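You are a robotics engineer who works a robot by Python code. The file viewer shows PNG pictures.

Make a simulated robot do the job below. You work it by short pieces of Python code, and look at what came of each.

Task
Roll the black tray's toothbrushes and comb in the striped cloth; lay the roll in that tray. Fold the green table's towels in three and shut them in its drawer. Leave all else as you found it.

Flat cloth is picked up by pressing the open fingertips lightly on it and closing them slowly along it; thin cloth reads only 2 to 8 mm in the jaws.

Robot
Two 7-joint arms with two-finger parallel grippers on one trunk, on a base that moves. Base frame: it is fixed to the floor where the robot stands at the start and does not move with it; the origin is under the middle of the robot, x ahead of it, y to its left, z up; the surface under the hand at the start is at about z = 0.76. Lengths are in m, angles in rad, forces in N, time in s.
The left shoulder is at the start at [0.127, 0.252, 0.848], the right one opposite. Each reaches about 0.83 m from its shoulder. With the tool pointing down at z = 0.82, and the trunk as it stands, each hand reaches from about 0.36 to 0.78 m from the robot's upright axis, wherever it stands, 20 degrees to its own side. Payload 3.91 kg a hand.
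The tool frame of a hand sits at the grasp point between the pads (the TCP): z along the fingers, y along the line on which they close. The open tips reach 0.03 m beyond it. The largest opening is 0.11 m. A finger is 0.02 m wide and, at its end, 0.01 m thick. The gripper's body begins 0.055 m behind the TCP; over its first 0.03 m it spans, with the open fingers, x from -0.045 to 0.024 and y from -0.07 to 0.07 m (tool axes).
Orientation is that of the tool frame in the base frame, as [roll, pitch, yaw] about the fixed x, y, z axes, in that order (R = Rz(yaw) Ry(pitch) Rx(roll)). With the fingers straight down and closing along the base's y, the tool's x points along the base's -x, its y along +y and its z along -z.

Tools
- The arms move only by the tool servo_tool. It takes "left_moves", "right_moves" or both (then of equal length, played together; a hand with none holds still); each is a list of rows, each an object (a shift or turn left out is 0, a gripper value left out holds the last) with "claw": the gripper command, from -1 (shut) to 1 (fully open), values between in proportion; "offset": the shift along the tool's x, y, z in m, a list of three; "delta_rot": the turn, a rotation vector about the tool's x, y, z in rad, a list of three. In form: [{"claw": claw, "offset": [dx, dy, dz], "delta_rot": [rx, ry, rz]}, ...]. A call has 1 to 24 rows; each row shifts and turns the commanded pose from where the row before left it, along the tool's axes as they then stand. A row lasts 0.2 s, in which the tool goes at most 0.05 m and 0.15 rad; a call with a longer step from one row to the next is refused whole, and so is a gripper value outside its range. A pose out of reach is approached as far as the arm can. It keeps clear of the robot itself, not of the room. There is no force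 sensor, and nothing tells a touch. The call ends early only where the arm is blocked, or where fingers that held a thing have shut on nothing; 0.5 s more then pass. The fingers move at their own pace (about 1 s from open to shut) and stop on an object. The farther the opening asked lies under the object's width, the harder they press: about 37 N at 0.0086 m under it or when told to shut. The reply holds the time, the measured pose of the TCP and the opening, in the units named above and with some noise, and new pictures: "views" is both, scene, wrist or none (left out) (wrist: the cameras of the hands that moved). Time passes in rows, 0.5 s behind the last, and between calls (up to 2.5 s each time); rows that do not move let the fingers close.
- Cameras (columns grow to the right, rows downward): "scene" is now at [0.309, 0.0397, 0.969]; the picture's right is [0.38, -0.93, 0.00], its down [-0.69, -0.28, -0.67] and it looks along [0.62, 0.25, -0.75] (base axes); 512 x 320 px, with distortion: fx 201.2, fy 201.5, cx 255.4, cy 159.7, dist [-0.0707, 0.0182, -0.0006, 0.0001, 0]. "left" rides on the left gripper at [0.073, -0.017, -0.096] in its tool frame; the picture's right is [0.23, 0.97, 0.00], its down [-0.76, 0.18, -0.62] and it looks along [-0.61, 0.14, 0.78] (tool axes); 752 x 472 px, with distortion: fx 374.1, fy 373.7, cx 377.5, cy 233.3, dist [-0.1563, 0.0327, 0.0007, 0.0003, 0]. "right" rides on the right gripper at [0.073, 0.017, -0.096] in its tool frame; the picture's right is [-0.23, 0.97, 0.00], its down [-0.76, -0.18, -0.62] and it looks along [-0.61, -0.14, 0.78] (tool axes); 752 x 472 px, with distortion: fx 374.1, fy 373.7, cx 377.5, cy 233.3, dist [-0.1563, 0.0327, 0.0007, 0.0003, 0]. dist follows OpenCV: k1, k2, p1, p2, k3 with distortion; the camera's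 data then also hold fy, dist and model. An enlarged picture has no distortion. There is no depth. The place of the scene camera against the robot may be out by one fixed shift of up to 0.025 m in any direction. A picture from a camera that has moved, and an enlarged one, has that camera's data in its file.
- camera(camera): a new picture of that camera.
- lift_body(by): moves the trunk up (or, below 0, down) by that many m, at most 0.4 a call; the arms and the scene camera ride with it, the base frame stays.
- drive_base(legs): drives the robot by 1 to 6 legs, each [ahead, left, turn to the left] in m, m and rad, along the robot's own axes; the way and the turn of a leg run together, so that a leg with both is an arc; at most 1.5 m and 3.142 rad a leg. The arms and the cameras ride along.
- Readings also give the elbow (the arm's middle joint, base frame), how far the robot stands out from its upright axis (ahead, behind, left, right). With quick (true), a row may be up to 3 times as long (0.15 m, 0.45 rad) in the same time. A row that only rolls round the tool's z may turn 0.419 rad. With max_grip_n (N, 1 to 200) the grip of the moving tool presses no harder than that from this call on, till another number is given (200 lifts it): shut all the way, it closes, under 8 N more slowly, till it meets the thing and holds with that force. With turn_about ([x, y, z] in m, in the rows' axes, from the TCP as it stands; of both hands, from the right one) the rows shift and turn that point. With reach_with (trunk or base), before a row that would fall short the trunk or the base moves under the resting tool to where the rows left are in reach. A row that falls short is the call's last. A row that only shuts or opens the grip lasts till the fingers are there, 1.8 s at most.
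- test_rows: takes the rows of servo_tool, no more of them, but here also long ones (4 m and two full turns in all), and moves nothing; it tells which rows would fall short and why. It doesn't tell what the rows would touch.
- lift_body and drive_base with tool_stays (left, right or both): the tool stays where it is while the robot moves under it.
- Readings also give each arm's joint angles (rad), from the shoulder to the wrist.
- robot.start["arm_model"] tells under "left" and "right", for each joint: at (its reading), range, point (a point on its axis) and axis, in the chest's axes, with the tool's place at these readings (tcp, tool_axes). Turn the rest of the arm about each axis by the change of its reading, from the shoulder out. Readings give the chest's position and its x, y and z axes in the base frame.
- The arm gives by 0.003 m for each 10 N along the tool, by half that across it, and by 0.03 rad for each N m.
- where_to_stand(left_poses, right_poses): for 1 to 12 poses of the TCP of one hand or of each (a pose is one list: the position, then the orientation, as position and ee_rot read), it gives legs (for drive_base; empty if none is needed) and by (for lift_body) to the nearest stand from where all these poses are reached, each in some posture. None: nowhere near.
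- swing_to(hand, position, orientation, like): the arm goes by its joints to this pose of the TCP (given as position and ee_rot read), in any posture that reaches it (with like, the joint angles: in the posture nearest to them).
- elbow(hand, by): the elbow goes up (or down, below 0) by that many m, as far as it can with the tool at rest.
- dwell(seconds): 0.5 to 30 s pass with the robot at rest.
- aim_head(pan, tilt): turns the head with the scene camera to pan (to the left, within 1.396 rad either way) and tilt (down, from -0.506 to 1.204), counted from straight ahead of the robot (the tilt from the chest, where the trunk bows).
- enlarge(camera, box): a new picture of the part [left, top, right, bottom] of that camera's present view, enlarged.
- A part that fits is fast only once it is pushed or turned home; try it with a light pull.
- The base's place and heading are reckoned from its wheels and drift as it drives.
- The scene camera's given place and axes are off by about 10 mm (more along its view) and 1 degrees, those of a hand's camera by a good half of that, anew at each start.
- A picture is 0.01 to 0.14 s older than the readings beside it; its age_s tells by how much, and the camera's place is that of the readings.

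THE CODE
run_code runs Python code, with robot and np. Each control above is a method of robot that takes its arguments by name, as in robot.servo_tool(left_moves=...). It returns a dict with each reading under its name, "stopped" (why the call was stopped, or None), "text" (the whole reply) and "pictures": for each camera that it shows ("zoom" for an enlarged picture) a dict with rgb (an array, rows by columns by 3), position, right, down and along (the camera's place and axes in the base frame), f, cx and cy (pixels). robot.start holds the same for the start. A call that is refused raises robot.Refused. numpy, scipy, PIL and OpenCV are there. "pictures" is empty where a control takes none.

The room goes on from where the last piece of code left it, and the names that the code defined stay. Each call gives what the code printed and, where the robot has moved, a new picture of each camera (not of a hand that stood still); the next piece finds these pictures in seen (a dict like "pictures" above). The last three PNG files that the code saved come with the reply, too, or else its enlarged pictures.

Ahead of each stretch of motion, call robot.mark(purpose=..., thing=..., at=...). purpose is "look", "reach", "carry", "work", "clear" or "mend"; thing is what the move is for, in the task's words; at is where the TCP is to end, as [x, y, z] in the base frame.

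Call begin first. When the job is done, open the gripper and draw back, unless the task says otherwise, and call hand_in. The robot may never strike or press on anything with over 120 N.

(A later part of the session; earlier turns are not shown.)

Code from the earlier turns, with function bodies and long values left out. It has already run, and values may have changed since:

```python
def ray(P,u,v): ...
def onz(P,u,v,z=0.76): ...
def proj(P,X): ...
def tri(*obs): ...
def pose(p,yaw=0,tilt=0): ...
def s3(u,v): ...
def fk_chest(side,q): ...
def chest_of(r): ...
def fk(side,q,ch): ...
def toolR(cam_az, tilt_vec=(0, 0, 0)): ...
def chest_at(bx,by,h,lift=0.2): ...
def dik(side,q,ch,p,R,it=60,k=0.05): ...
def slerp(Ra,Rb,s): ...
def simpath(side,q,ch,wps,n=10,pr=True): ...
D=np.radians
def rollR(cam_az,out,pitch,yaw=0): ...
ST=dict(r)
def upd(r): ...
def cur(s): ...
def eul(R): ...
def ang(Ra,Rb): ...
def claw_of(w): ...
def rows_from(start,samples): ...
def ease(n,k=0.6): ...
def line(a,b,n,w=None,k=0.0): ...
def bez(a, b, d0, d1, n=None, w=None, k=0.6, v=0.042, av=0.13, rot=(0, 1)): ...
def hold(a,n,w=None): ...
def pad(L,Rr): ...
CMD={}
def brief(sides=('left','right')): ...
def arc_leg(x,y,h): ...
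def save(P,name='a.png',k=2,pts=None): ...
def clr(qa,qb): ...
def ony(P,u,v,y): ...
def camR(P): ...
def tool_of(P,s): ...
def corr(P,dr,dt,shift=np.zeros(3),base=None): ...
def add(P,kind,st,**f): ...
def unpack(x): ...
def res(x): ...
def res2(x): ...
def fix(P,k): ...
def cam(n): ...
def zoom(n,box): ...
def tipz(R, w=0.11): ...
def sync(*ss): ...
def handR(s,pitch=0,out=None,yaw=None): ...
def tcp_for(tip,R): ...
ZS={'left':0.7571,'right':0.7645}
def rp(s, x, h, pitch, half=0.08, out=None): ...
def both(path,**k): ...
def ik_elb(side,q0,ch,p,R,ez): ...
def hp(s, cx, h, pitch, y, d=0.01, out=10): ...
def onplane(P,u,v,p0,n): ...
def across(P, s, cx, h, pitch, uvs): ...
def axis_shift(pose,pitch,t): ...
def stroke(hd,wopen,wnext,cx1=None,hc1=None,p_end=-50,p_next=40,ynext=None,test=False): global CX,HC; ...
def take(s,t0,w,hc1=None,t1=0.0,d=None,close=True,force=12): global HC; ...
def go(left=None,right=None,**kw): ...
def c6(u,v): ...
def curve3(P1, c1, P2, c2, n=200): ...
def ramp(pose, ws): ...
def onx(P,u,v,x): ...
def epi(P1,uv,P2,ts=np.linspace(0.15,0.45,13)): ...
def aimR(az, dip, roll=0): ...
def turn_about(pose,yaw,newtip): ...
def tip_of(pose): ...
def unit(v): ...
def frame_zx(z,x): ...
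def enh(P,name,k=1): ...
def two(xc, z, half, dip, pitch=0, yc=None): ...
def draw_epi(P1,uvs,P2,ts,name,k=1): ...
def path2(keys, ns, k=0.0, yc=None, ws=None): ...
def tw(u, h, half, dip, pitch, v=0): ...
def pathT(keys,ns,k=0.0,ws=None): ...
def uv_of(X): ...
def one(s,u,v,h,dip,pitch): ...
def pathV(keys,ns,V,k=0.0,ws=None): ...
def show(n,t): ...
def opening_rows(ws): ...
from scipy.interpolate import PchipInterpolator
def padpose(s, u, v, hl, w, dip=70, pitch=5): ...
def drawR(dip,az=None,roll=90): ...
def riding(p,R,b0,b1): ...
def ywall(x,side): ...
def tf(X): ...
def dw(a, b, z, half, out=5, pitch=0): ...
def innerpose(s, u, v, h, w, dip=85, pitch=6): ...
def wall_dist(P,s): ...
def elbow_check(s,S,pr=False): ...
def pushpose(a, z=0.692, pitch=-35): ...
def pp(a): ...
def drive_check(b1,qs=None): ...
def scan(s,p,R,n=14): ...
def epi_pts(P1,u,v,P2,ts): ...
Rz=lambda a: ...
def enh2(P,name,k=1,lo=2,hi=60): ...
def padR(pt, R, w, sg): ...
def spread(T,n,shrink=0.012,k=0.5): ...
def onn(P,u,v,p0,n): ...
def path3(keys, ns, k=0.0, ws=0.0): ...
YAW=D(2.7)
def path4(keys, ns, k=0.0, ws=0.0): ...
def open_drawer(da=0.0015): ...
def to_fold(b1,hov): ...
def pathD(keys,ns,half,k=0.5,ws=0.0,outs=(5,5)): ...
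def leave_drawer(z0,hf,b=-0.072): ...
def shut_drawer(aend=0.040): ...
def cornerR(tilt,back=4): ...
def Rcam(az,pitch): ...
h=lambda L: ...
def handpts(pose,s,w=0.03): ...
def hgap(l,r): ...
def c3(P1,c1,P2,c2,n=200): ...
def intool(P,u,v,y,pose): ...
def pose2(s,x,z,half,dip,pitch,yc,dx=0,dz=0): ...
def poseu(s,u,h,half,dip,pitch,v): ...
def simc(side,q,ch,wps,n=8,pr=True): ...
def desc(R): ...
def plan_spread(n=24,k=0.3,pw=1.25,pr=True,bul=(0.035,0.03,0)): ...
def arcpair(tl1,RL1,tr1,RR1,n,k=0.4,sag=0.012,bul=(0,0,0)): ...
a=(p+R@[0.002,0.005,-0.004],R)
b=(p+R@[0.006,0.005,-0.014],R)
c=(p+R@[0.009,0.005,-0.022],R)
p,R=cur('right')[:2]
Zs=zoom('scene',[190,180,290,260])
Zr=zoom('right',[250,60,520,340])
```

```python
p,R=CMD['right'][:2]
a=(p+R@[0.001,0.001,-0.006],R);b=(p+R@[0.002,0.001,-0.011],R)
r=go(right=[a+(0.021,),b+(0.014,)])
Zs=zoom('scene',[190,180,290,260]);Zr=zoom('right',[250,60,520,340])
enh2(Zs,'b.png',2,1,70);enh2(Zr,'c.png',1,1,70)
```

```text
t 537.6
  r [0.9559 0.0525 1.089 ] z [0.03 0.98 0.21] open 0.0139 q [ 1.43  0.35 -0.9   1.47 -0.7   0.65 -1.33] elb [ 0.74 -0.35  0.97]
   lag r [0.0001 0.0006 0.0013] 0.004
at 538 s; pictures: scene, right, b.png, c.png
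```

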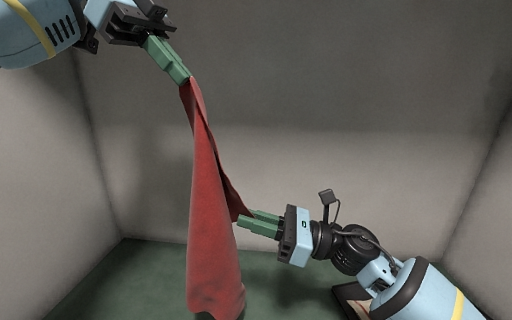

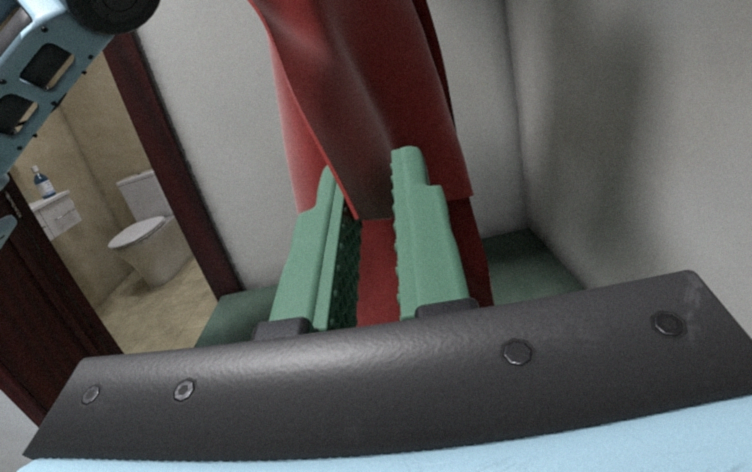

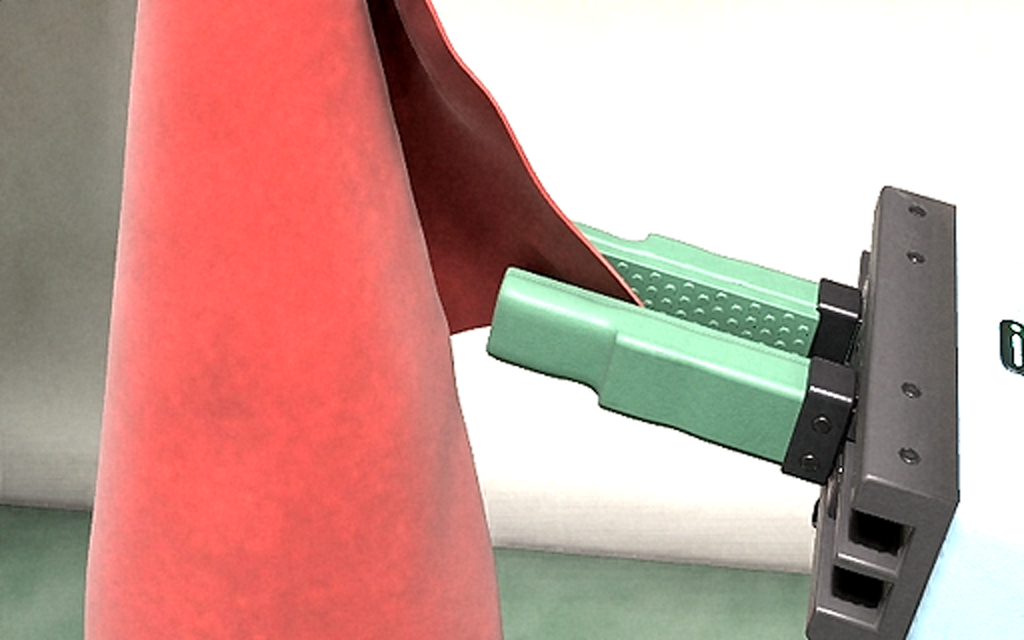

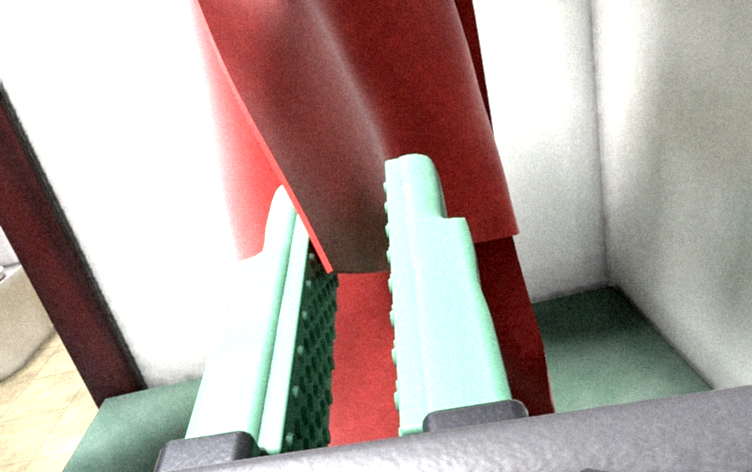

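```python
p,R=CMD['right'][:2]
a=(p+R@[0.003,0,-0.001],R)
r=go(right=[a+(0.014,),a+(0.0,)])
Zs=zoom('scene',[190,180,290,260]);Zr=zoom('right',[250,60,520,340])
enh2(Zs,'b.png',2,1,70);enh2(Zr,'c.png',1,1,70)
```

```text
t 539.9
  r [0.9557 0.0509 1.0915] z [0.03 0.98 0.21] open 0.0020 q [ 1.43  0.35 -0.9   1.48 -0.7   0.65 -1.32] elb [ 0.74 -0.35  0.97]
   lag r [-0.      0.0006  0.0011] 0.004
at 540 s; pictures: scene, right, b.png, c.png
```

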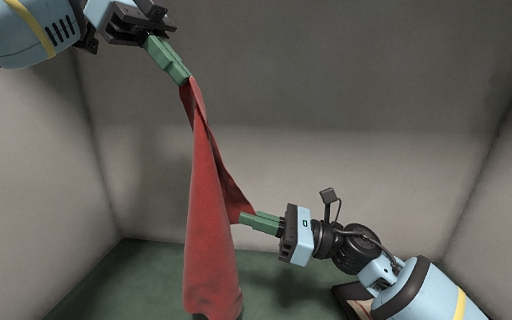

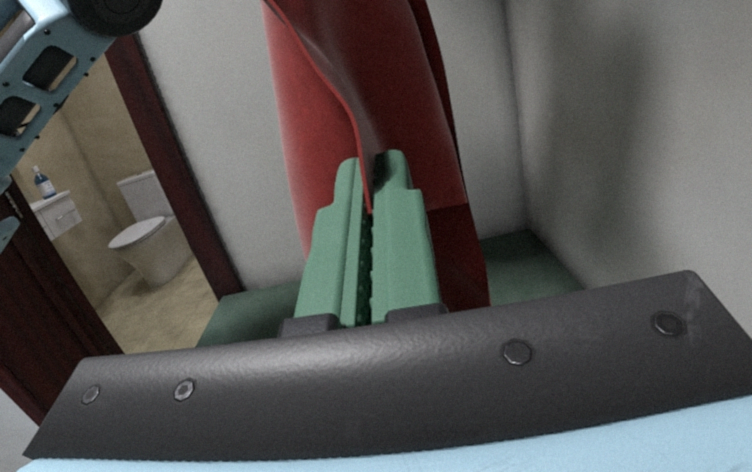

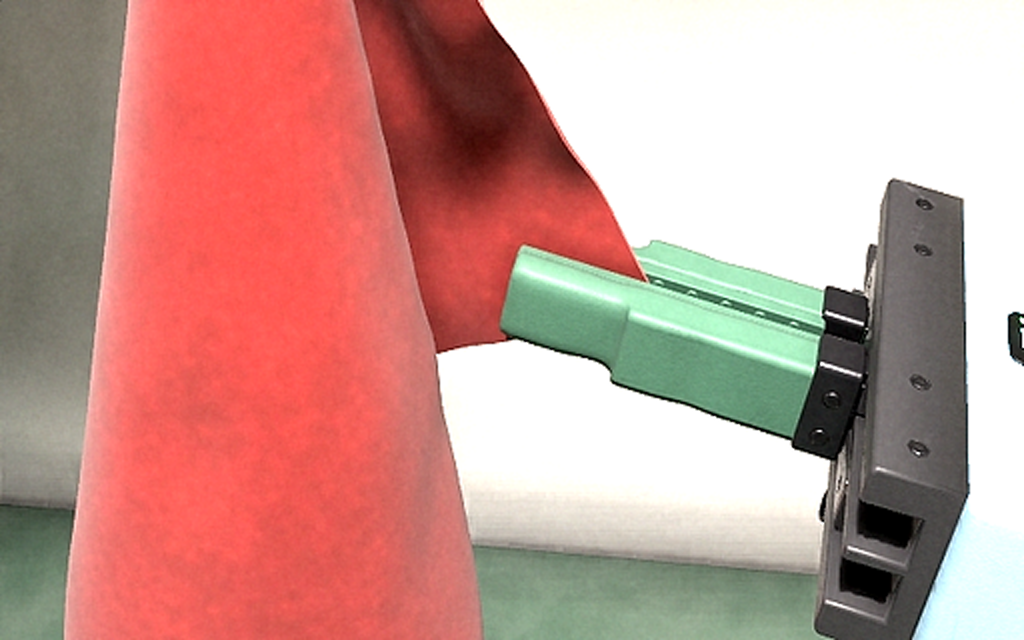

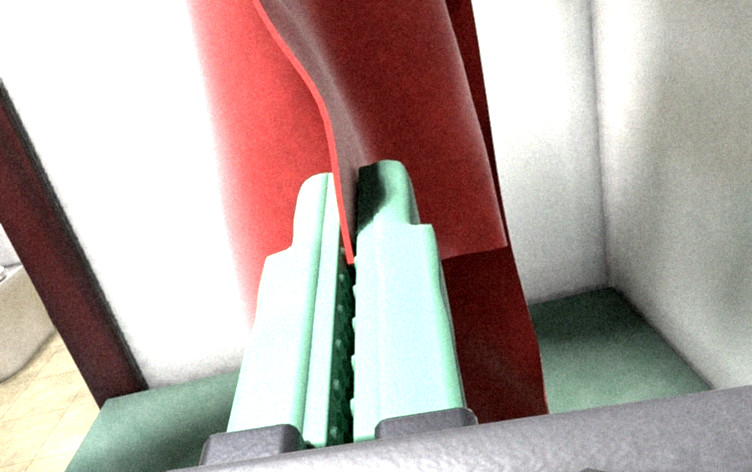

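```python
TR=pose2('right',0.915,1.32,0.13,58,0,-0.02,0,-0.018);TL=pose2('left',0.915,1.32,0.13,50,0,-0.02)
SL,SR=arcpair(tip_of(TL),TL[1],tip_of(TR),TR[1],13,sag=0.008,bul=(0.015,0.02,0))
if go(left=SL,right=SR,test=True):
    robot.mark(purpose='work',thing='red towel',at=[float(x) for x in SR[-1][0]])
    r=go(left=SL,right=SR)
    S0=cam('scene');save(S0,'a.png',2)
```

```text
left wall clearance 0.147 end q [ 2.45  0.45 -1.11  1.06 -1.    1.77  2.4 ] elbow [0.71 0.37 1.28]
right wall clearance 0.081 end q [ 2.56  0.53 -1.32  1.05 -0.93  1.84 -0.71] elbow [ 0.73 -0.4   1.3 ]
every row is in reach
t 544.4
  l [0.9075 0.1293 1.3415] z [ 0.03 -0.64 -0.77] open 0.0020 q [ 2.41  0.42 -1.01  1.05 -1.07  1.82  2.43] elb [0.71 0.36 1.27]
  r [ 0.9222 -0.1669  1.3312] z [-0.03  0.53 -0.85] open 0.0020 q [ 2.55  0.52 -1.29  1.04 -0.95  1.86 -0.7 ] elb [ 0.73 -0.4   1.3 ]
   lag l [-0.0005  0.0002  0.0024] 0.005
   lag r [ 0.0003 -0.0012  0.0003] 0.004
at 544 s; pictures: scene, right, left, a.png
```

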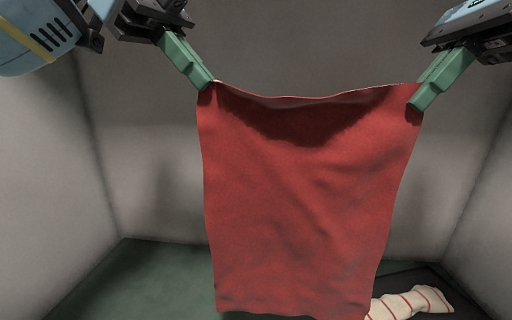

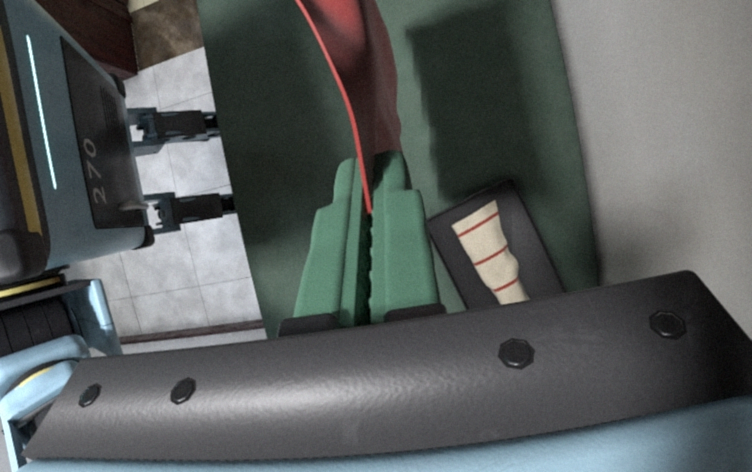

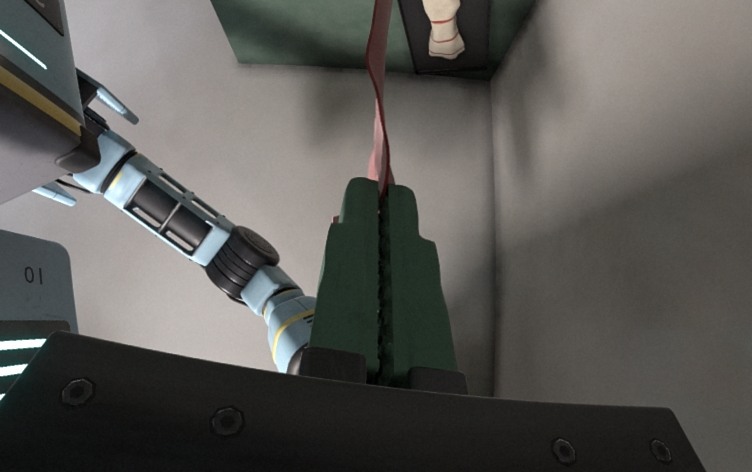

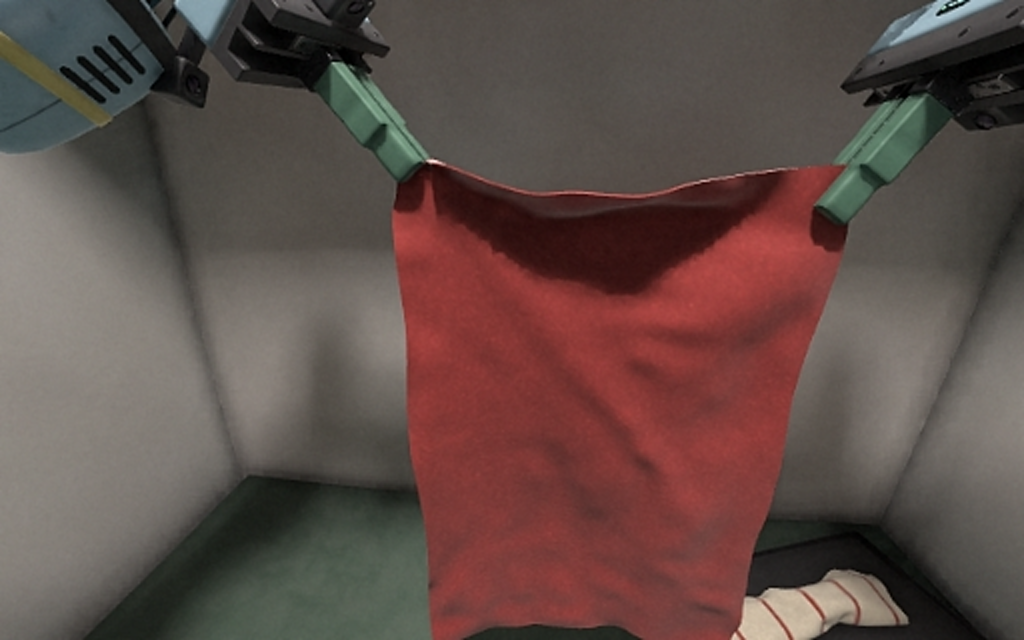

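```python
def onplane(P,u,v,x0,y0,yaw):
    o,d=ray(P,u,v);n=np.array([np.cos(yaw),np.sin(yaw),0]);t=(np.array([x0,y0,0])-o)@n/(d@n);return np.round(o+t*d,4)
for nm,uv in[('TL',(428,160)),('TR',(845,165)),('mid',(600,194)),('L1',(393,230)),('L2',(408,400)),('L3',(430,630)),('R1',(847,230)),('R2',(795,390)),('R3',(742,600)),('bot',(590,627))]:
    print(nm,onplane(S0,uv[0]/2,uv[1]/2,0.915,-0.02,YAW))
print(tip_of(cur('left')),tip_of(cur('right')))
robot.mark(purpose='work',thing='red towel',at=[0.915,-0.02,1.25])
r=robot.lift_body(by=-0.09);upd(r);sync();print(r['stopped']);brief();print(chest_of(ST)[0])
r=robot.aim_head(pan=0.0,tilt=0.95);upd(r)
S0=cam('scene');save(S0,'a.png',2)
```

```text
TL [0.9093 0.1004 1.3331]
TR [ 0.9214 -0.1555  1.3355]
mid [ 0.9145 -0.0099  1.3137]
L1 [0.908  0.1275 1.2879]
L2 [0.9081 0.1273 1.1543]
L3 [0.9079 0.1295 0.8645]
R1 [ 0.9219 -0.1669  1.2971]
R2 [ 0.9217 -0.1623  1.1824]
R3 [ 0.9223 -0.1747  0.9583]
bot [ 0.9159 -0.0385  0.9002]
[0.9084 0.11   1.3185] [ 0.9213 -0.151   1.3058]
None
  l [0.9071 0.1298 1.2523] z [ 0.03 -0.64 -0.77] open 0.0020 q [ 2.52  0.46 -1.01  1.14 -1.04  1.79  2.48] elb [0.72 0.38 1.18]
  r [ 0.9231 -0.1663  1.2417] z [-0.03  0.53 -0.85] open 0.0020 q [ 2.5   0.49 -0.94  1.13 -1.15  1.98 -0.57] elb [ 0.76 -0.39  1.17]
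[ 0.4458 -0.0173  1.0611]
at 548 s; pictures: scene, right, left, a.png
```

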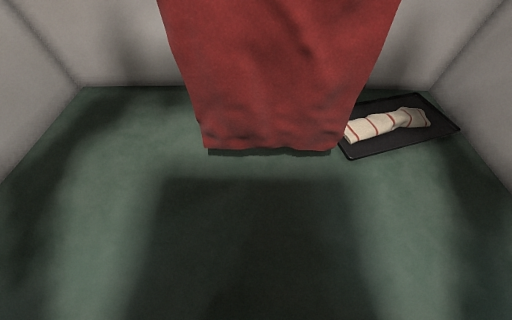

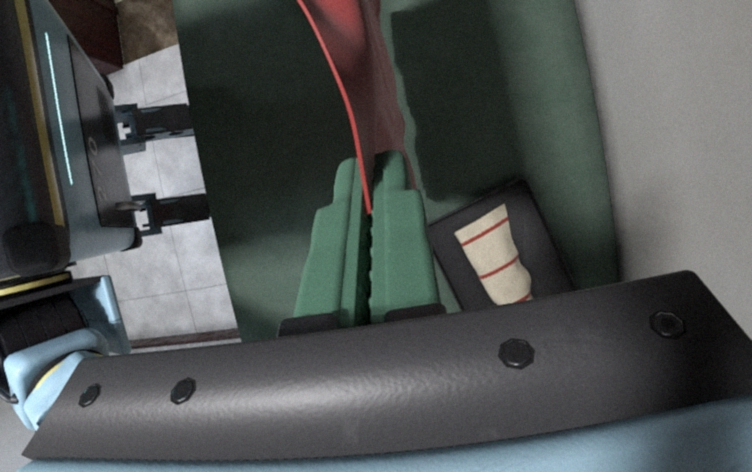

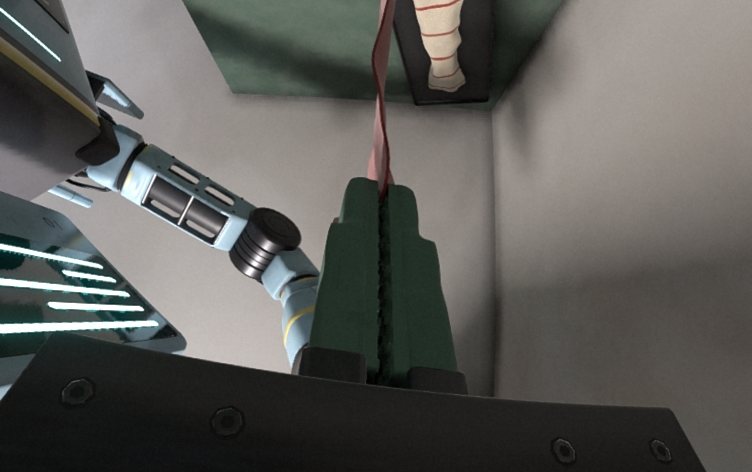

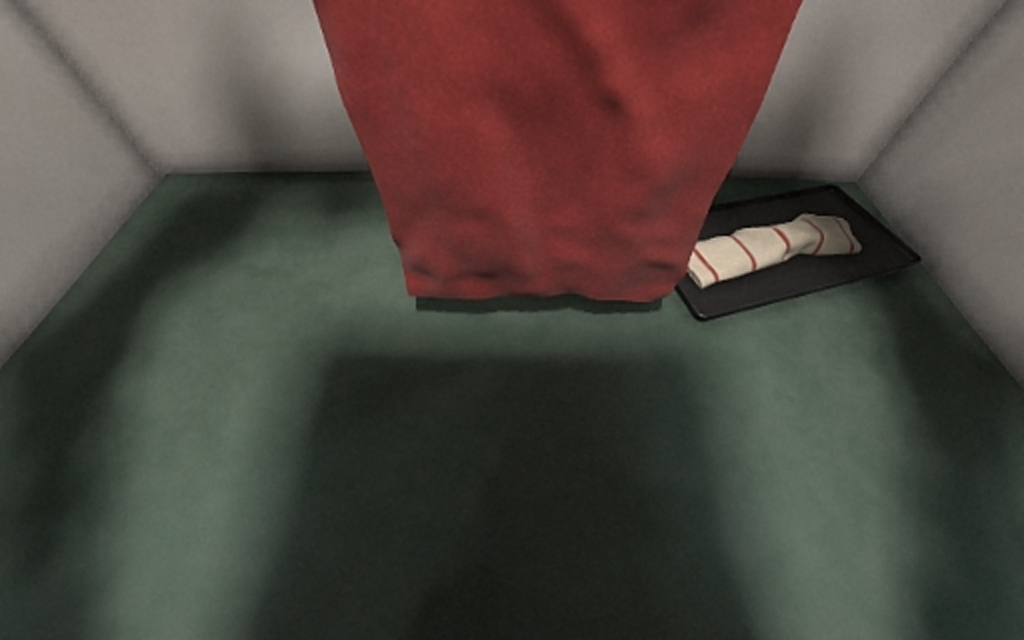

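```python
for nm,uv in[('BL',(408,296)),('BM',(530,297)),('BR',(658,302))]: print(nm,onplane(S0,uv[0]/2,uv[1]/2,0.915,-0.02,YAW))
print('tray',onz(S0,700/2,320/2,0.77),onz(S0,675/2,290/2,0.77))
def path5(keys,ns,k=0.0,ws=0.0):
    # keys: x, z, half, dip left, dip right, pitch, yc, right dx, right dz
    t=np.r_[0,np.cumsum(ns)];f=PchipInterpolator(t,np.array(keys,float));o={'left':[],'right':[]}
    for u in ease(int(t[-1]),k)*t[-1]:
        x,z,hf,dl,dr,pt,yc,dx,dz=f(u)
        o['left'].append(pose2('left',x,z,hf,dl,pt,yc)+(ws,));o['right'].append(pose2('right',x,z,hf,dr,pt,yc,dx,dz)+(ws,))
    return o
print(tip_of(CMD['left']),tip_of(CMD['right']),tip_of(pose2('left',0.915,1.231,0.13,50,0,-0.02)))
K=[(0.915,1.231,.131,50,58,0,-.02,0,-.018),(0.919,1.203,.134,52,59,0,-.02,0,-.018),(0.90,1.165,.135,55,62,0,-.02,0,-.018),(0.863,1.122,.135,59,67,-2,-.022,0,-.018),(0.823,1.076,.135,64,72,-4,-.024,0.001,-.018),(0.790,1.035,.136,69,76,-6,-.027,0.002,-.018)]
S=path5(K,[2,2,2,2,2],k=0.2)
go(left=S['left'],right=S['right'],test=True)
b1=(0.228,-0.027,0.087)
qs={s:elbow_check(s,S[s])[1] for s in S};print(drive_check(b1,qs))
for s in S: print(s,tip_of(riding(*S[s][-1][:2],ST['robot x, y, heading'],b1)))
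```

```text
BL [0.9085 0.1189 0.8059]
BM [ 0.9148 -0.016   0.8074]
BR [ 0.9216 -0.1597  0.8025]
tray [ 0.9241 -0.2209  0.77  ] [ 0.9689 -0.1987  0.77  ]
[0.908  0.1105 1.2293] [ 0.9222 -0.1503  1.2163] [0.9089 0.1099 1.2271]
left wall clearance 0.053 end q [ 2.38  0.78 -1.2   2.13 -1.18  1.54  2.85] elbow [0.68 0.46 1.12]
right wall clearance 0.034 end q [ 2.3   0.86 -1.12  2.15 -1.2   1.72 -0.19] elbow [ 0.72 -0.49  1.1 ]
every row is in reach
{'left': 0.04, 'right': 0.034}
left [0.624  0.1132 1.0311]
right [ 0.648  -0.1578  1.0205]
at 548 s; pictures: scene
```

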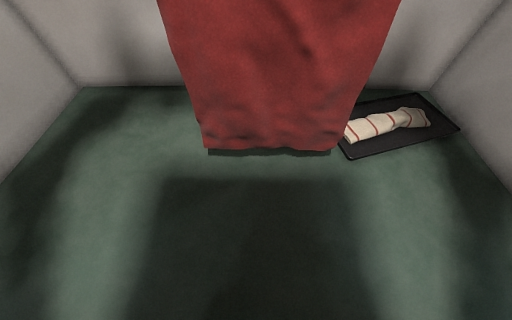

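```python
K=[(0.915,1.233,.131,50,58,0,-.02,0,-.018),(0.919,1.203,.134,52,60,0,-.02,0,-.018),(0.90,1.165,.135,55,64,0,-.019,0,-.018),(0.863,1.122,.135,59,69,-2,-.019,0,-.018),(0.823,1.076,.135,64,74,-4,-.02,0.001,-.018),(0.790,1.035,.136,69,78,-6,-.021,0.002,-.018)]
S=path5(K,[2,2,2,2,2],k=0.2)
if go(left=S['left'],right=S['right'],test=True):
    robot.mark(purpose='work',thing='red towel',at=[float(x) for x in S['left'][-1][0]])
    r=go(left=S['left'],right=S['right'])
    print(drive_check(b1))
    S0=cam('scene');save(S0,'a.png',2)
```

```text
left wall clearance 0.048 end q [ 2.37  0.8  -1.2   2.13 -1.18  1.55  2.84] elbow [0.68 0.47 1.12]
right wall clearance 0.043 end q [ 2.33  0.82 -1.15  2.14 -1.21  1.73 -0.16] elbow [ 0.73 -0.48  1.11]
every row is in reach
t 550.1
  l [0.78   0.1249 1.0565] z [ 0.12 -0.36 -0.93] open 0.0020 q [ 2.3   0.78 -1.12  2.14 -1.21  1.58  2.86] elb [0.69 0.46 1.1 ]
  r [ 0.7947 -0.1623  1.0482] z [ 0.09  0.22 -0.97] open 0.0020 q [ 2.43  0.85 -1.26  2.15 -1.18  1.66 -0.18] elb [ 0.72 -0.49  1.13]
   lag l [-0.0002 -0.0006 -0.0025] 0.010
   lag r [-0.0009  0.0008 -0.0015] 0.006
{'left': 0.039, 'right': 0.038}
at 550 s; pictures: scene, right, left, a.png
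```

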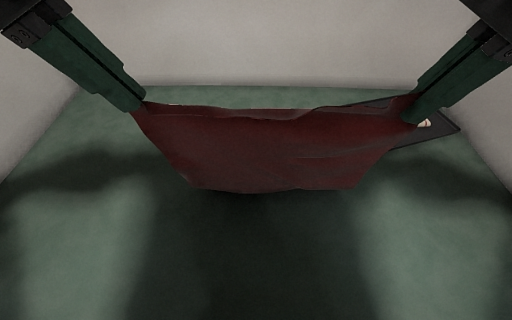

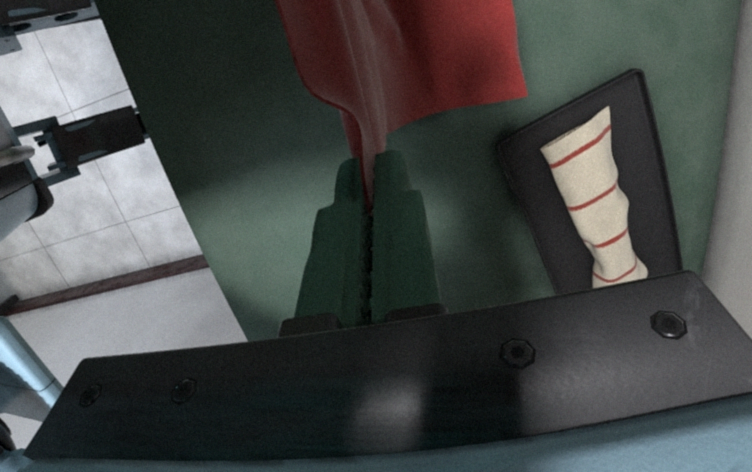

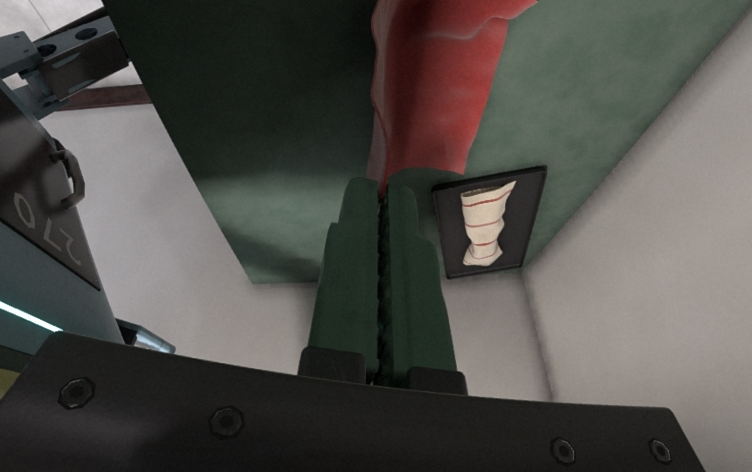

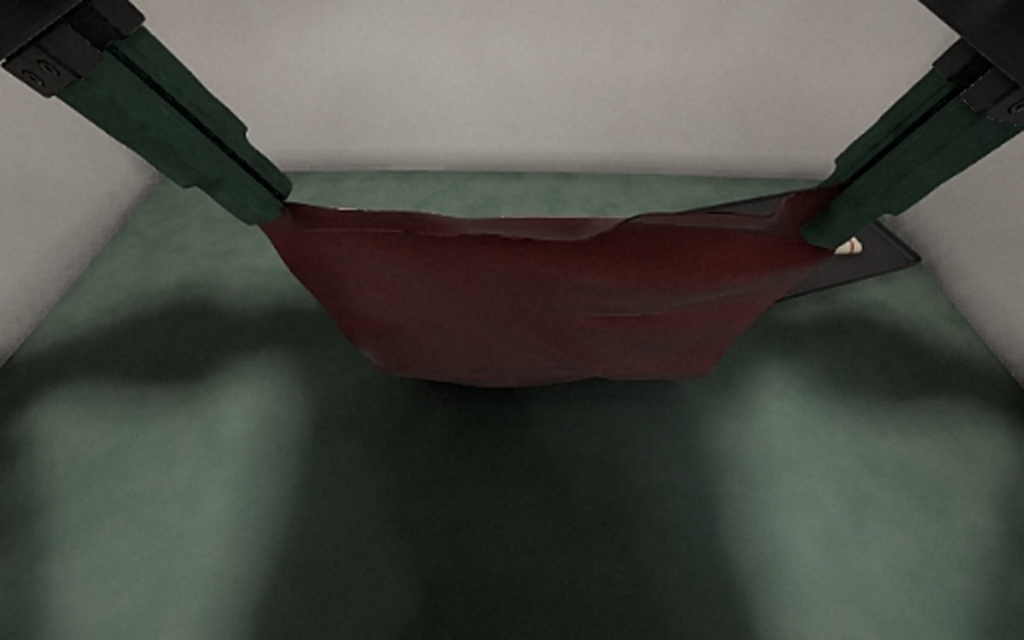

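```python
Lc=cam('left');Rc=cam('right')
print('FR',onz(Lc,464,172,0.763),onz(Rc,527,95,0.763),'far edge',onz(Lc,505,40,0.763),onz(Rc,515,5,0.763))
b1=(0.228,-0.029,0.085)
print(drive_check(b1))
robot.mark(purpose='work',thing='red towel',at=[0.63,0.12,1.05])
r=robot.drive_base(legs=[arc_leg(*b1)]);upd(r);sync();print(r['stopped'],ST['robot x, y, heading']);brief()
print(tip_of(cur('left')),tip_of(cur('right')))
Lc=cam('left');Rc=cam('right');S0=cam('scene');save(S0,'a.png',2)
```

```text
FR [ 0.9719 -0.1836  0.763 ] [ 0.9649 -0.1757  0.763 ] far edge [0.9471 0.0334 0.763 ] [ 0.9587 -0.0859  0.763 ]
{'left': 0.041, 'right': 0.038}
None [0.2298, -0.0298, 0.084]
  l [0.6209 0.1261 1.0569] z [ 0.13 -0.35 -0.93] open 0.0020 q [ 2.3   0.78 -1.12  2.14 -1.21  1.59  2.87] elb [0.52 0.46 1.1 ]
  r [ 0.644  -0.1604  1.0486] z [ 0.09  0.22 -0.97] open 0.0020 q [ 2.43  0.85 -1.26  2.15 -1.18  1.66 -0.18] elb [ 0.58 -0.49  1.13]
[0.6247 0.1155 1.0291] [ 0.6466 -0.1538  1.0194]
at 553 s; pictures: scene, right, left, a.png
```

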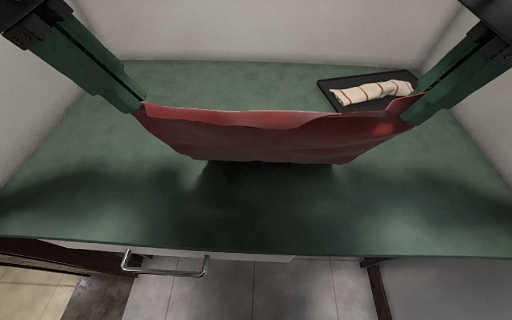

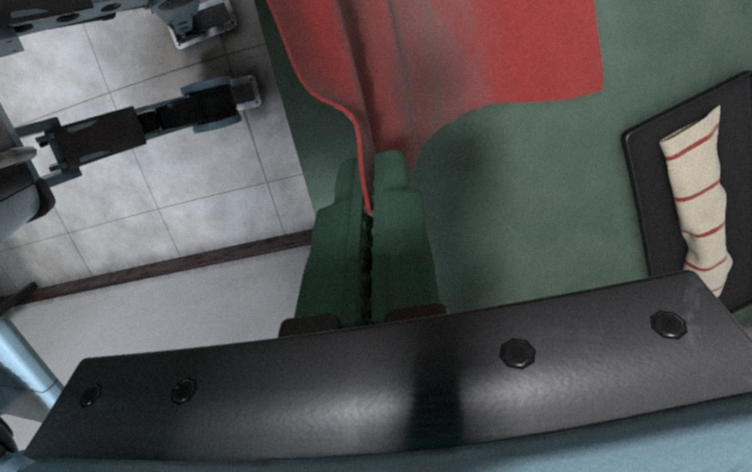

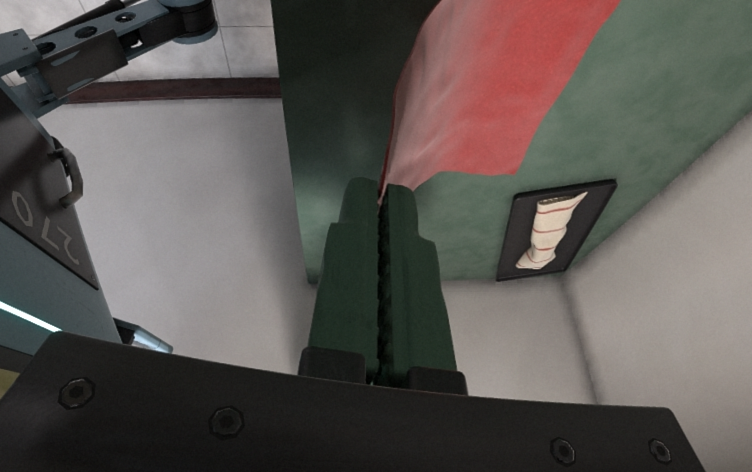

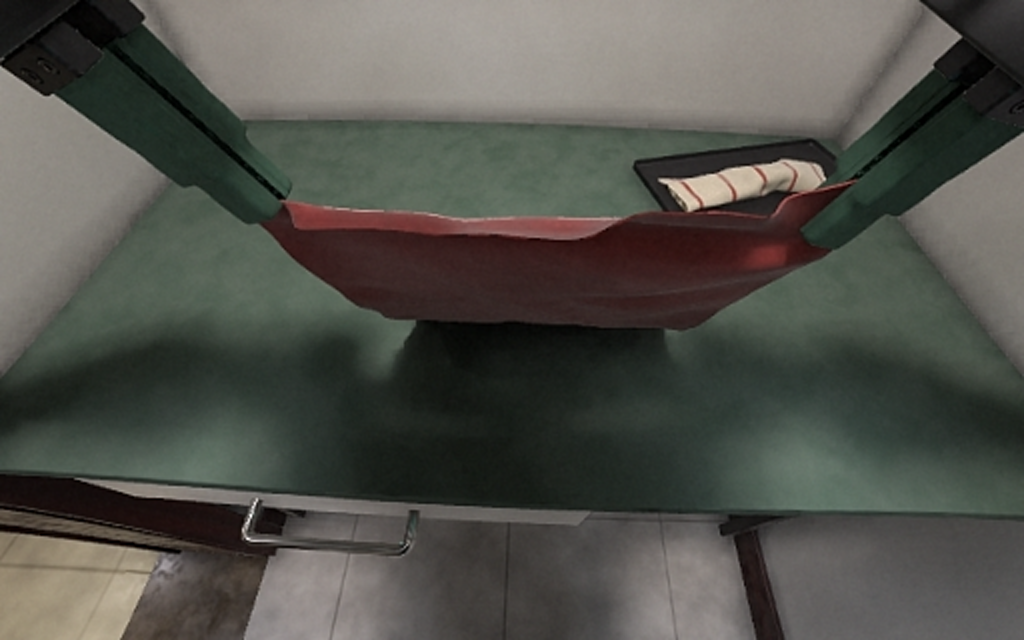

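```python
print('FR',onz(Lc,515,174,0.763),onz(Rc,603,91,0.763))
print('far edge L',onz(Lc,550,110,0.763),onz(Lc,585,55,0.763),onz(Lc,618,5,0.763),'R',onz(Rc,594,3,0.763))
print('right side',onz(Rc,490,103,0.763),onz(Lc,455,172,0.763))
print('tray',onz(Rc,624,136,0.77),onz(Lc,514,196,0.77),onz(S0,636/2,162/2,0.77))
print('table front',[onz(S0,u/2,v/2,0.761) for u,v in[(200,484),(512,502),(800,513)]])
```

```text
FR [ 0.9078 -0.1681  0.763 ] [ 0.9053 -0.1727  0.763 ]
far edge L [ 0.8934 -0.0392  0.763 ] [0.8914 0.0438 0.763 ] [0.8919 0.1053 0.763 ] R [ 0.8925 -0.0821  0.763 ]
right side [ 0.7752 -0.1717  0.763 ] [ 0.81   -0.1732  0.763 ]
tray [ 0.931  -0.2243  0.77  ] [ 0.928  -0.2149  0.77  ] [ 1.096 -0.168  0.77 ]
table front [array([0.5399, 0.2881, 0.761 ]), array([ 0.5574, -0.0092,  0.761 ]), array([ 0.568 , -0.2768,  0.761 ])]
at 553 s; pictures: none, as the robot has not moved
```

```python
FE=np.array([0.896,-0.021]);YAW=D(2.9)
def k5(u,h,hf,dl,dr,pt,v,dx,dz):
    c=FE-u*np.array([np.cos(YAW),np.sin(YAW)])+v*np.array([-np.sin(YAW),np.cos(YAW)]);return (c[0],0.761+h,hf,dl,dr,pt,c[1],dx,dz)
m=(tip_of(CMD['left'])+tip_of(CMD['right']))/2;print(uv_of(m),m)
u0,v0=uv_of(m)
K=[k5(u0,0.272,.135,69,78,-6,v0,-0.001,-.017),k5(0.30,0.236,.136,72,81,-4,0.011,0,-.016),k5(0.333,0.192,.136,75,84,1,0.008,0,-.016),k5(0.345,0.144,.137,76,86,10,0.005,0,-.016),
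   k5(0.305,0.124,.137,72,83,20,0.003,-0.002,-.016),k5(0.245,0.090,.137,66,79,30,0.002,-0.009,-.013),k5(0.205,0.055,.137,62,75,38,0.002,-0.013,-.008)]
S=path5(K,[2,2,2,3,3,3],k=0.25)
if go(left=S['left'],right=S['right'],test=True):
    robot.mark(purpose='work',thing='red towel, first fold',at=[float(x) for x in S['left'][-1][0]])
    r=go(left=S['left'],right=S['right'])
    Zs=zoom('scene',[150,70,370,230]);enh2(Zs,'a.png',2,1,85)
```

```text
(0.26, 0.015) [ 0.6356 -0.0191  1.0243]
left wall clearance 0.041 end q [ 1.96  0.59 -1.54  1.45 -0.91  1.53  2.38] elbow [0.56 0.41 1.  ]
right wall clearance 0.040 end q [ 1.99  0.71 -1.56  1.56 -1.01  1.68 -0.58] elbow [ 0.61 -0.45  1.01]
every row is in reach
t 557.0
  l [0.6997 0.1216 0.833 ] z [-0.52 -0.49 -0.7 ] open 0.0020 q [ 1.92  0.58 -1.48  1.45 -0.95  1.56  2.4 ] elb [0.56 0.41 0.99]
  r [ 0.7028 -0.1735  0.8343] z [-0.6   0.23 -0.76] open 0.0020 q [ 1.96  0.71 -1.51  1.57 -1.03  1.69 -0.57] elb [ 0.61 -0.45  1.  ]
   lag l [-0.0001 -0.0007  0.    ] 0.003
   lag r [-0.0005  0.0002 -0.    ] 0.005
at 557 s; pictures: scene, right, left, a.png
```

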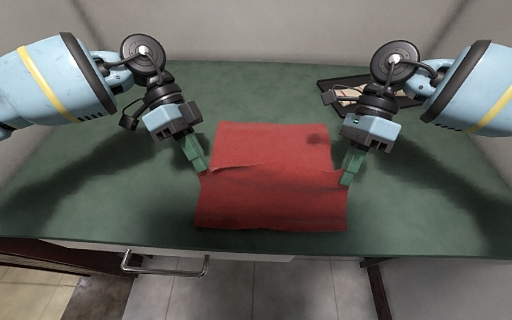

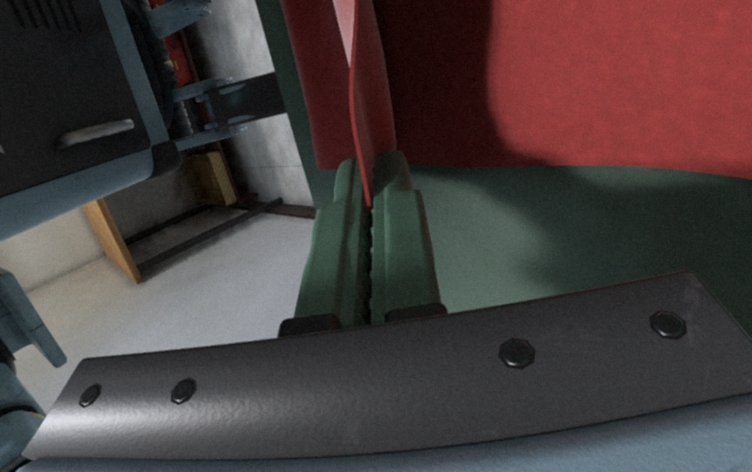

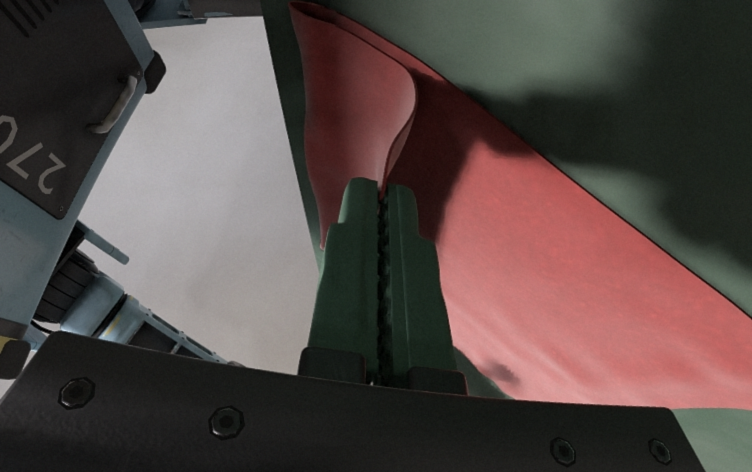

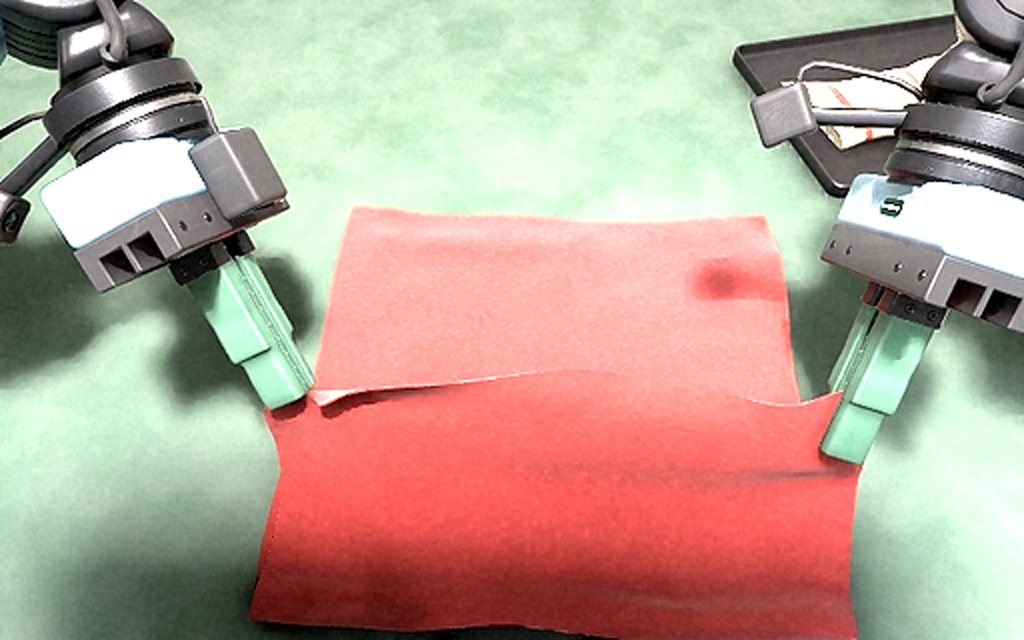

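```python
S0=cam('scene');Zs=zoom('scene',[170,100,370,245]);enh2(Zs,'a.png',2,1,85)
for nm,uv,z in[('FL',(220,121.5),0.763),('FR',(327,124),0.763),('NL',(194.5,226),0.768),('NM',(270,230),0.768),('NR',(347,231),0.768),('Lside',(211.5,165),0.763),('Rside',(333,168),0.763)]:
    X=onz(S0,*uv,z);print(nm,X,uv_of(X))
print(uv_of(tip_of(cur('left'))),uv_of(tip_of(cur('right'))))
Rc=cam('right');Lc=cam('left')
for nm,P,uv,z in[('R near fold',Rc,(317,167),0.768),('R side',Rc,(500,167),0.763),('L near fold',Lc,(291,3),0.77),('L side',Lc,(540,152),0.763),('L side',Lc,(740,308),0.763)]:
    X=onz(P,*uv,z);print(nm,X,uv_of(X))
```

```text
FL [0.879  0.1199 0.763 ] (0.01, 0.142)
FR [ 0.9004 -0.1761  0.763 ] (0.003, -0.155)
NL [0.5887 0.1125 0.768 ] (0.3, 0.149)
NM [ 0.5956 -0.0323  0.768 ] (0.301, 0.004)
NR [ 0.6059 -0.1803  0.768 ] (0.298, -0.144)
Lside [0.7343 0.1115 0.763 ] (0.155, 0.141)
Rside [ 0.7538 -0.1731  0.763 ] (0.15, -0.145)
(0.205, 0.138) (0.218, -0.135)
R near fold [ 0.5913 -0.1804  0.768 ] (0.312, -0.144)
R side [ 0.7108 -0.1772  0.763 ] (0.193, -0.147)
L near fold [0.5952 0.1225 0.77  ] (0.293, 0.159)
L side [0.7185 0.1269 0.763 ] (0.17, 0.157)
L side [0.8102 0.1316 0.763 ] (0.078, 0.157)
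at 557 s; pictures: a.png
```

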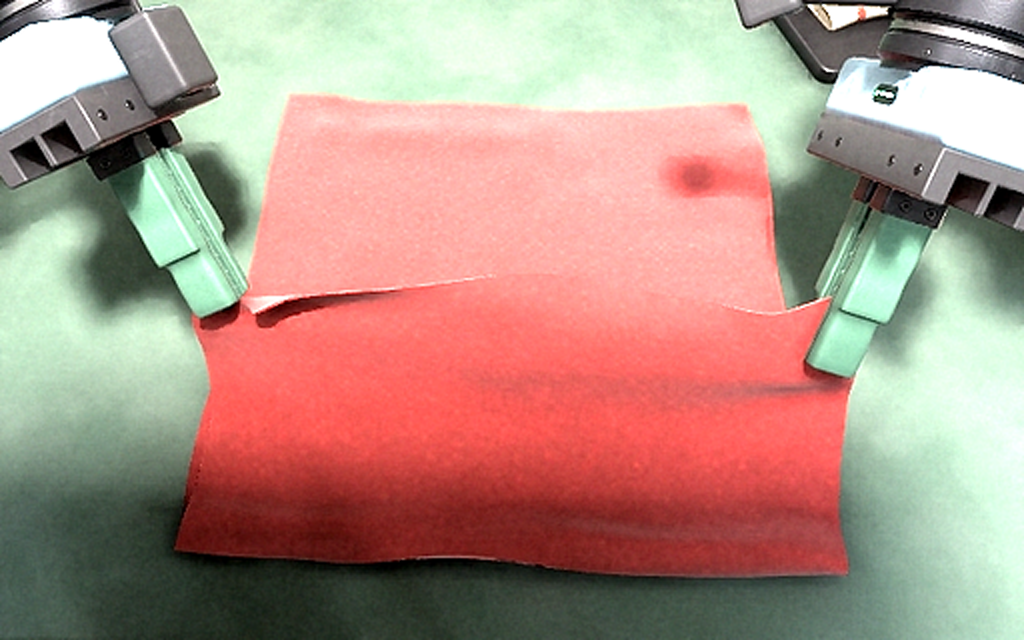

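```python
K=[k5(0.205,0.055,.137,62,75,38,0.002,-0.013,-.008),k5(0.187,0.033,.137,60,74,40,0.002,-0.015,-.003),k5(0.178,0.017,.137,59,74,41,0.002,-0.016,0)]
S=path5(K,[1,2],k=0.3)
for s in S: print(s,'lowest body point',handpts(S[s][-1],s,0.02)[:105+8,2].min()-ZS[s]+0, 'finger',handpts(S[s][-1],s,0.02)[113:,2].min()-ZS[s])
if go(left=S['left'],right=S['right'],test=True):
    r=go(left=S['left'],right=S['right'])
    Zs=zoom('scene',[170,100,370,245]);enh2(Zs,'a.png',2,1,85)
```

```text
left lowest body point 0.01886770143573724 finger 0.00032618617425372864
right lowest body point 0.02337993101825442 finger 0.0017985578891662746
left wall clearance 0.112 end q [ 1.86  0.5  -1.5   1.22 -0.93  1.58  2.27] elbow [0.57 0.39 0.97]
right wall clearance 0.098 end q [ 1.92  0.63 -1.54  1.36 -1.02  1.72 -0.68] elbow [ 0.62 -0.42  0.99]
every row is in reach
t 558.5
  l [0.7275 0.1249 0.7933] z [-0.54 -0.54 -0.65] open 0.0020 q [ 1.85  0.5  -1.48  1.22 -0.94  1.59  2.27] elb [0.57 0.38 0.96]
  r [ 0.7285 -0.1724  0.8025] z [-0.65  0.25 -0.72] open 0.0020 q [ 1.91  0.63 -1.52  1.36 -1.03  1.73 -0.68] elb [ 0.62 -0.42  0.98]
   lag l [ 0.0002 -0.0002 -0.0002] 0.002
   lag r [ 0.0001  0.0005 -0.0008] 0.005
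at 559 s; pictures: scene, right, left, a.png
```

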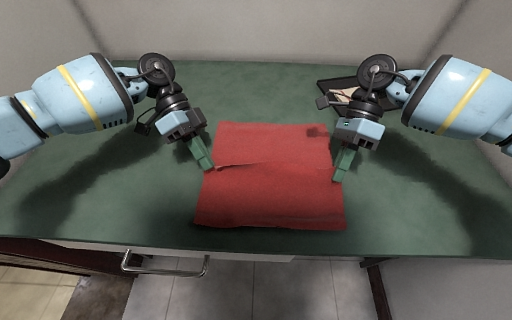

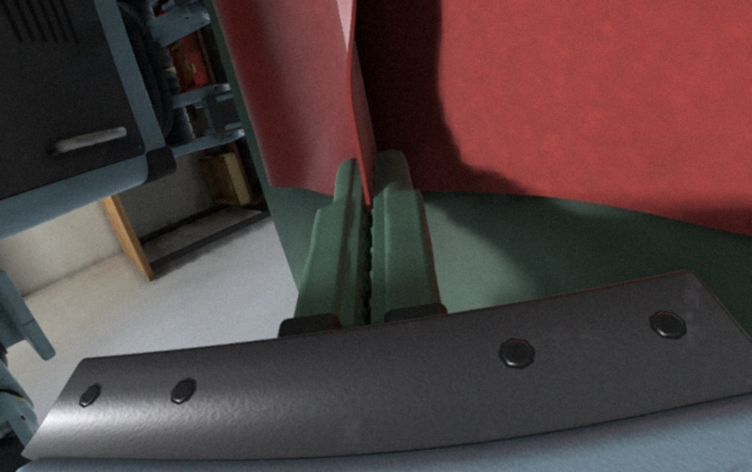

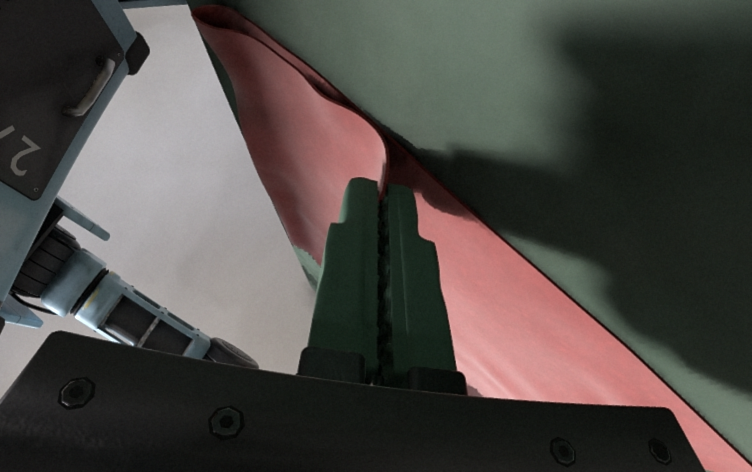

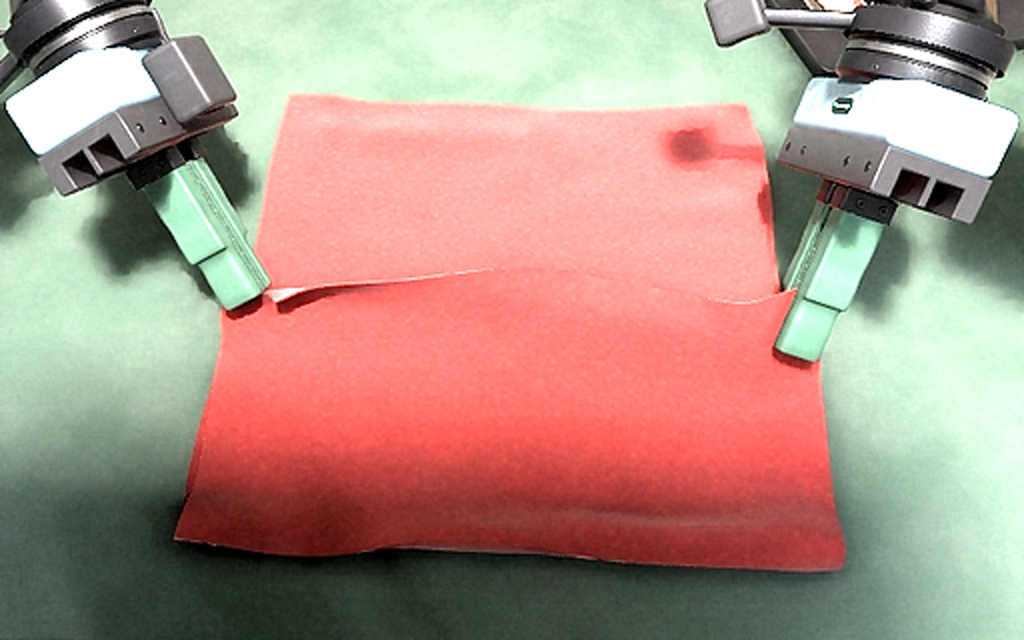

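```python
S={}
for s in('left','right'):
    p,R=CMD[s][:2];p1=p+R@[0,-0.008,0]
    S[s]=[(p1,R,0.018),(p1+R@[0,0,-0.004],R,0.02),(p1+R@[0,0.004,-0.024],R,0.02),(p1+R@[0,0.008,-0.05],R,0.022)]
robot.mark(purpose='clear',thing='red towel, first fold',at=[float(x) for x in S['left'][-1][0]])
r=go(left=S['left'],right=S['right'])
Zs=zoom('scene',[170,100,370,245]);enh2(Zs,'a.png',2,1,85)
```

```text
t 560.7
  l [0.7553 0.1513 0.8261] z [-0.54 -0.54 -0.65] open 0.0229 q [ 1.92  0.48 -1.46  1.08 -0.91  1.71  2.22] elb [0.58 0.38 0.98]
  r [ 0.7604 -0.1853  0.8393] z [-0.64  0.25 -0.72] open 0.0229 q [ 1.97  0.59 -1.5   1.22 -1.01  1.85 -0.72] elb [ 0.63 -0.41  1.  ]
   lag l [ 0.0013 -0.0009  0.0002] 0.002
   lag r [-0.0002 -0.0002 -0.0002] 0.006
at 561 s; pictures: scene, right, left, a.png
```

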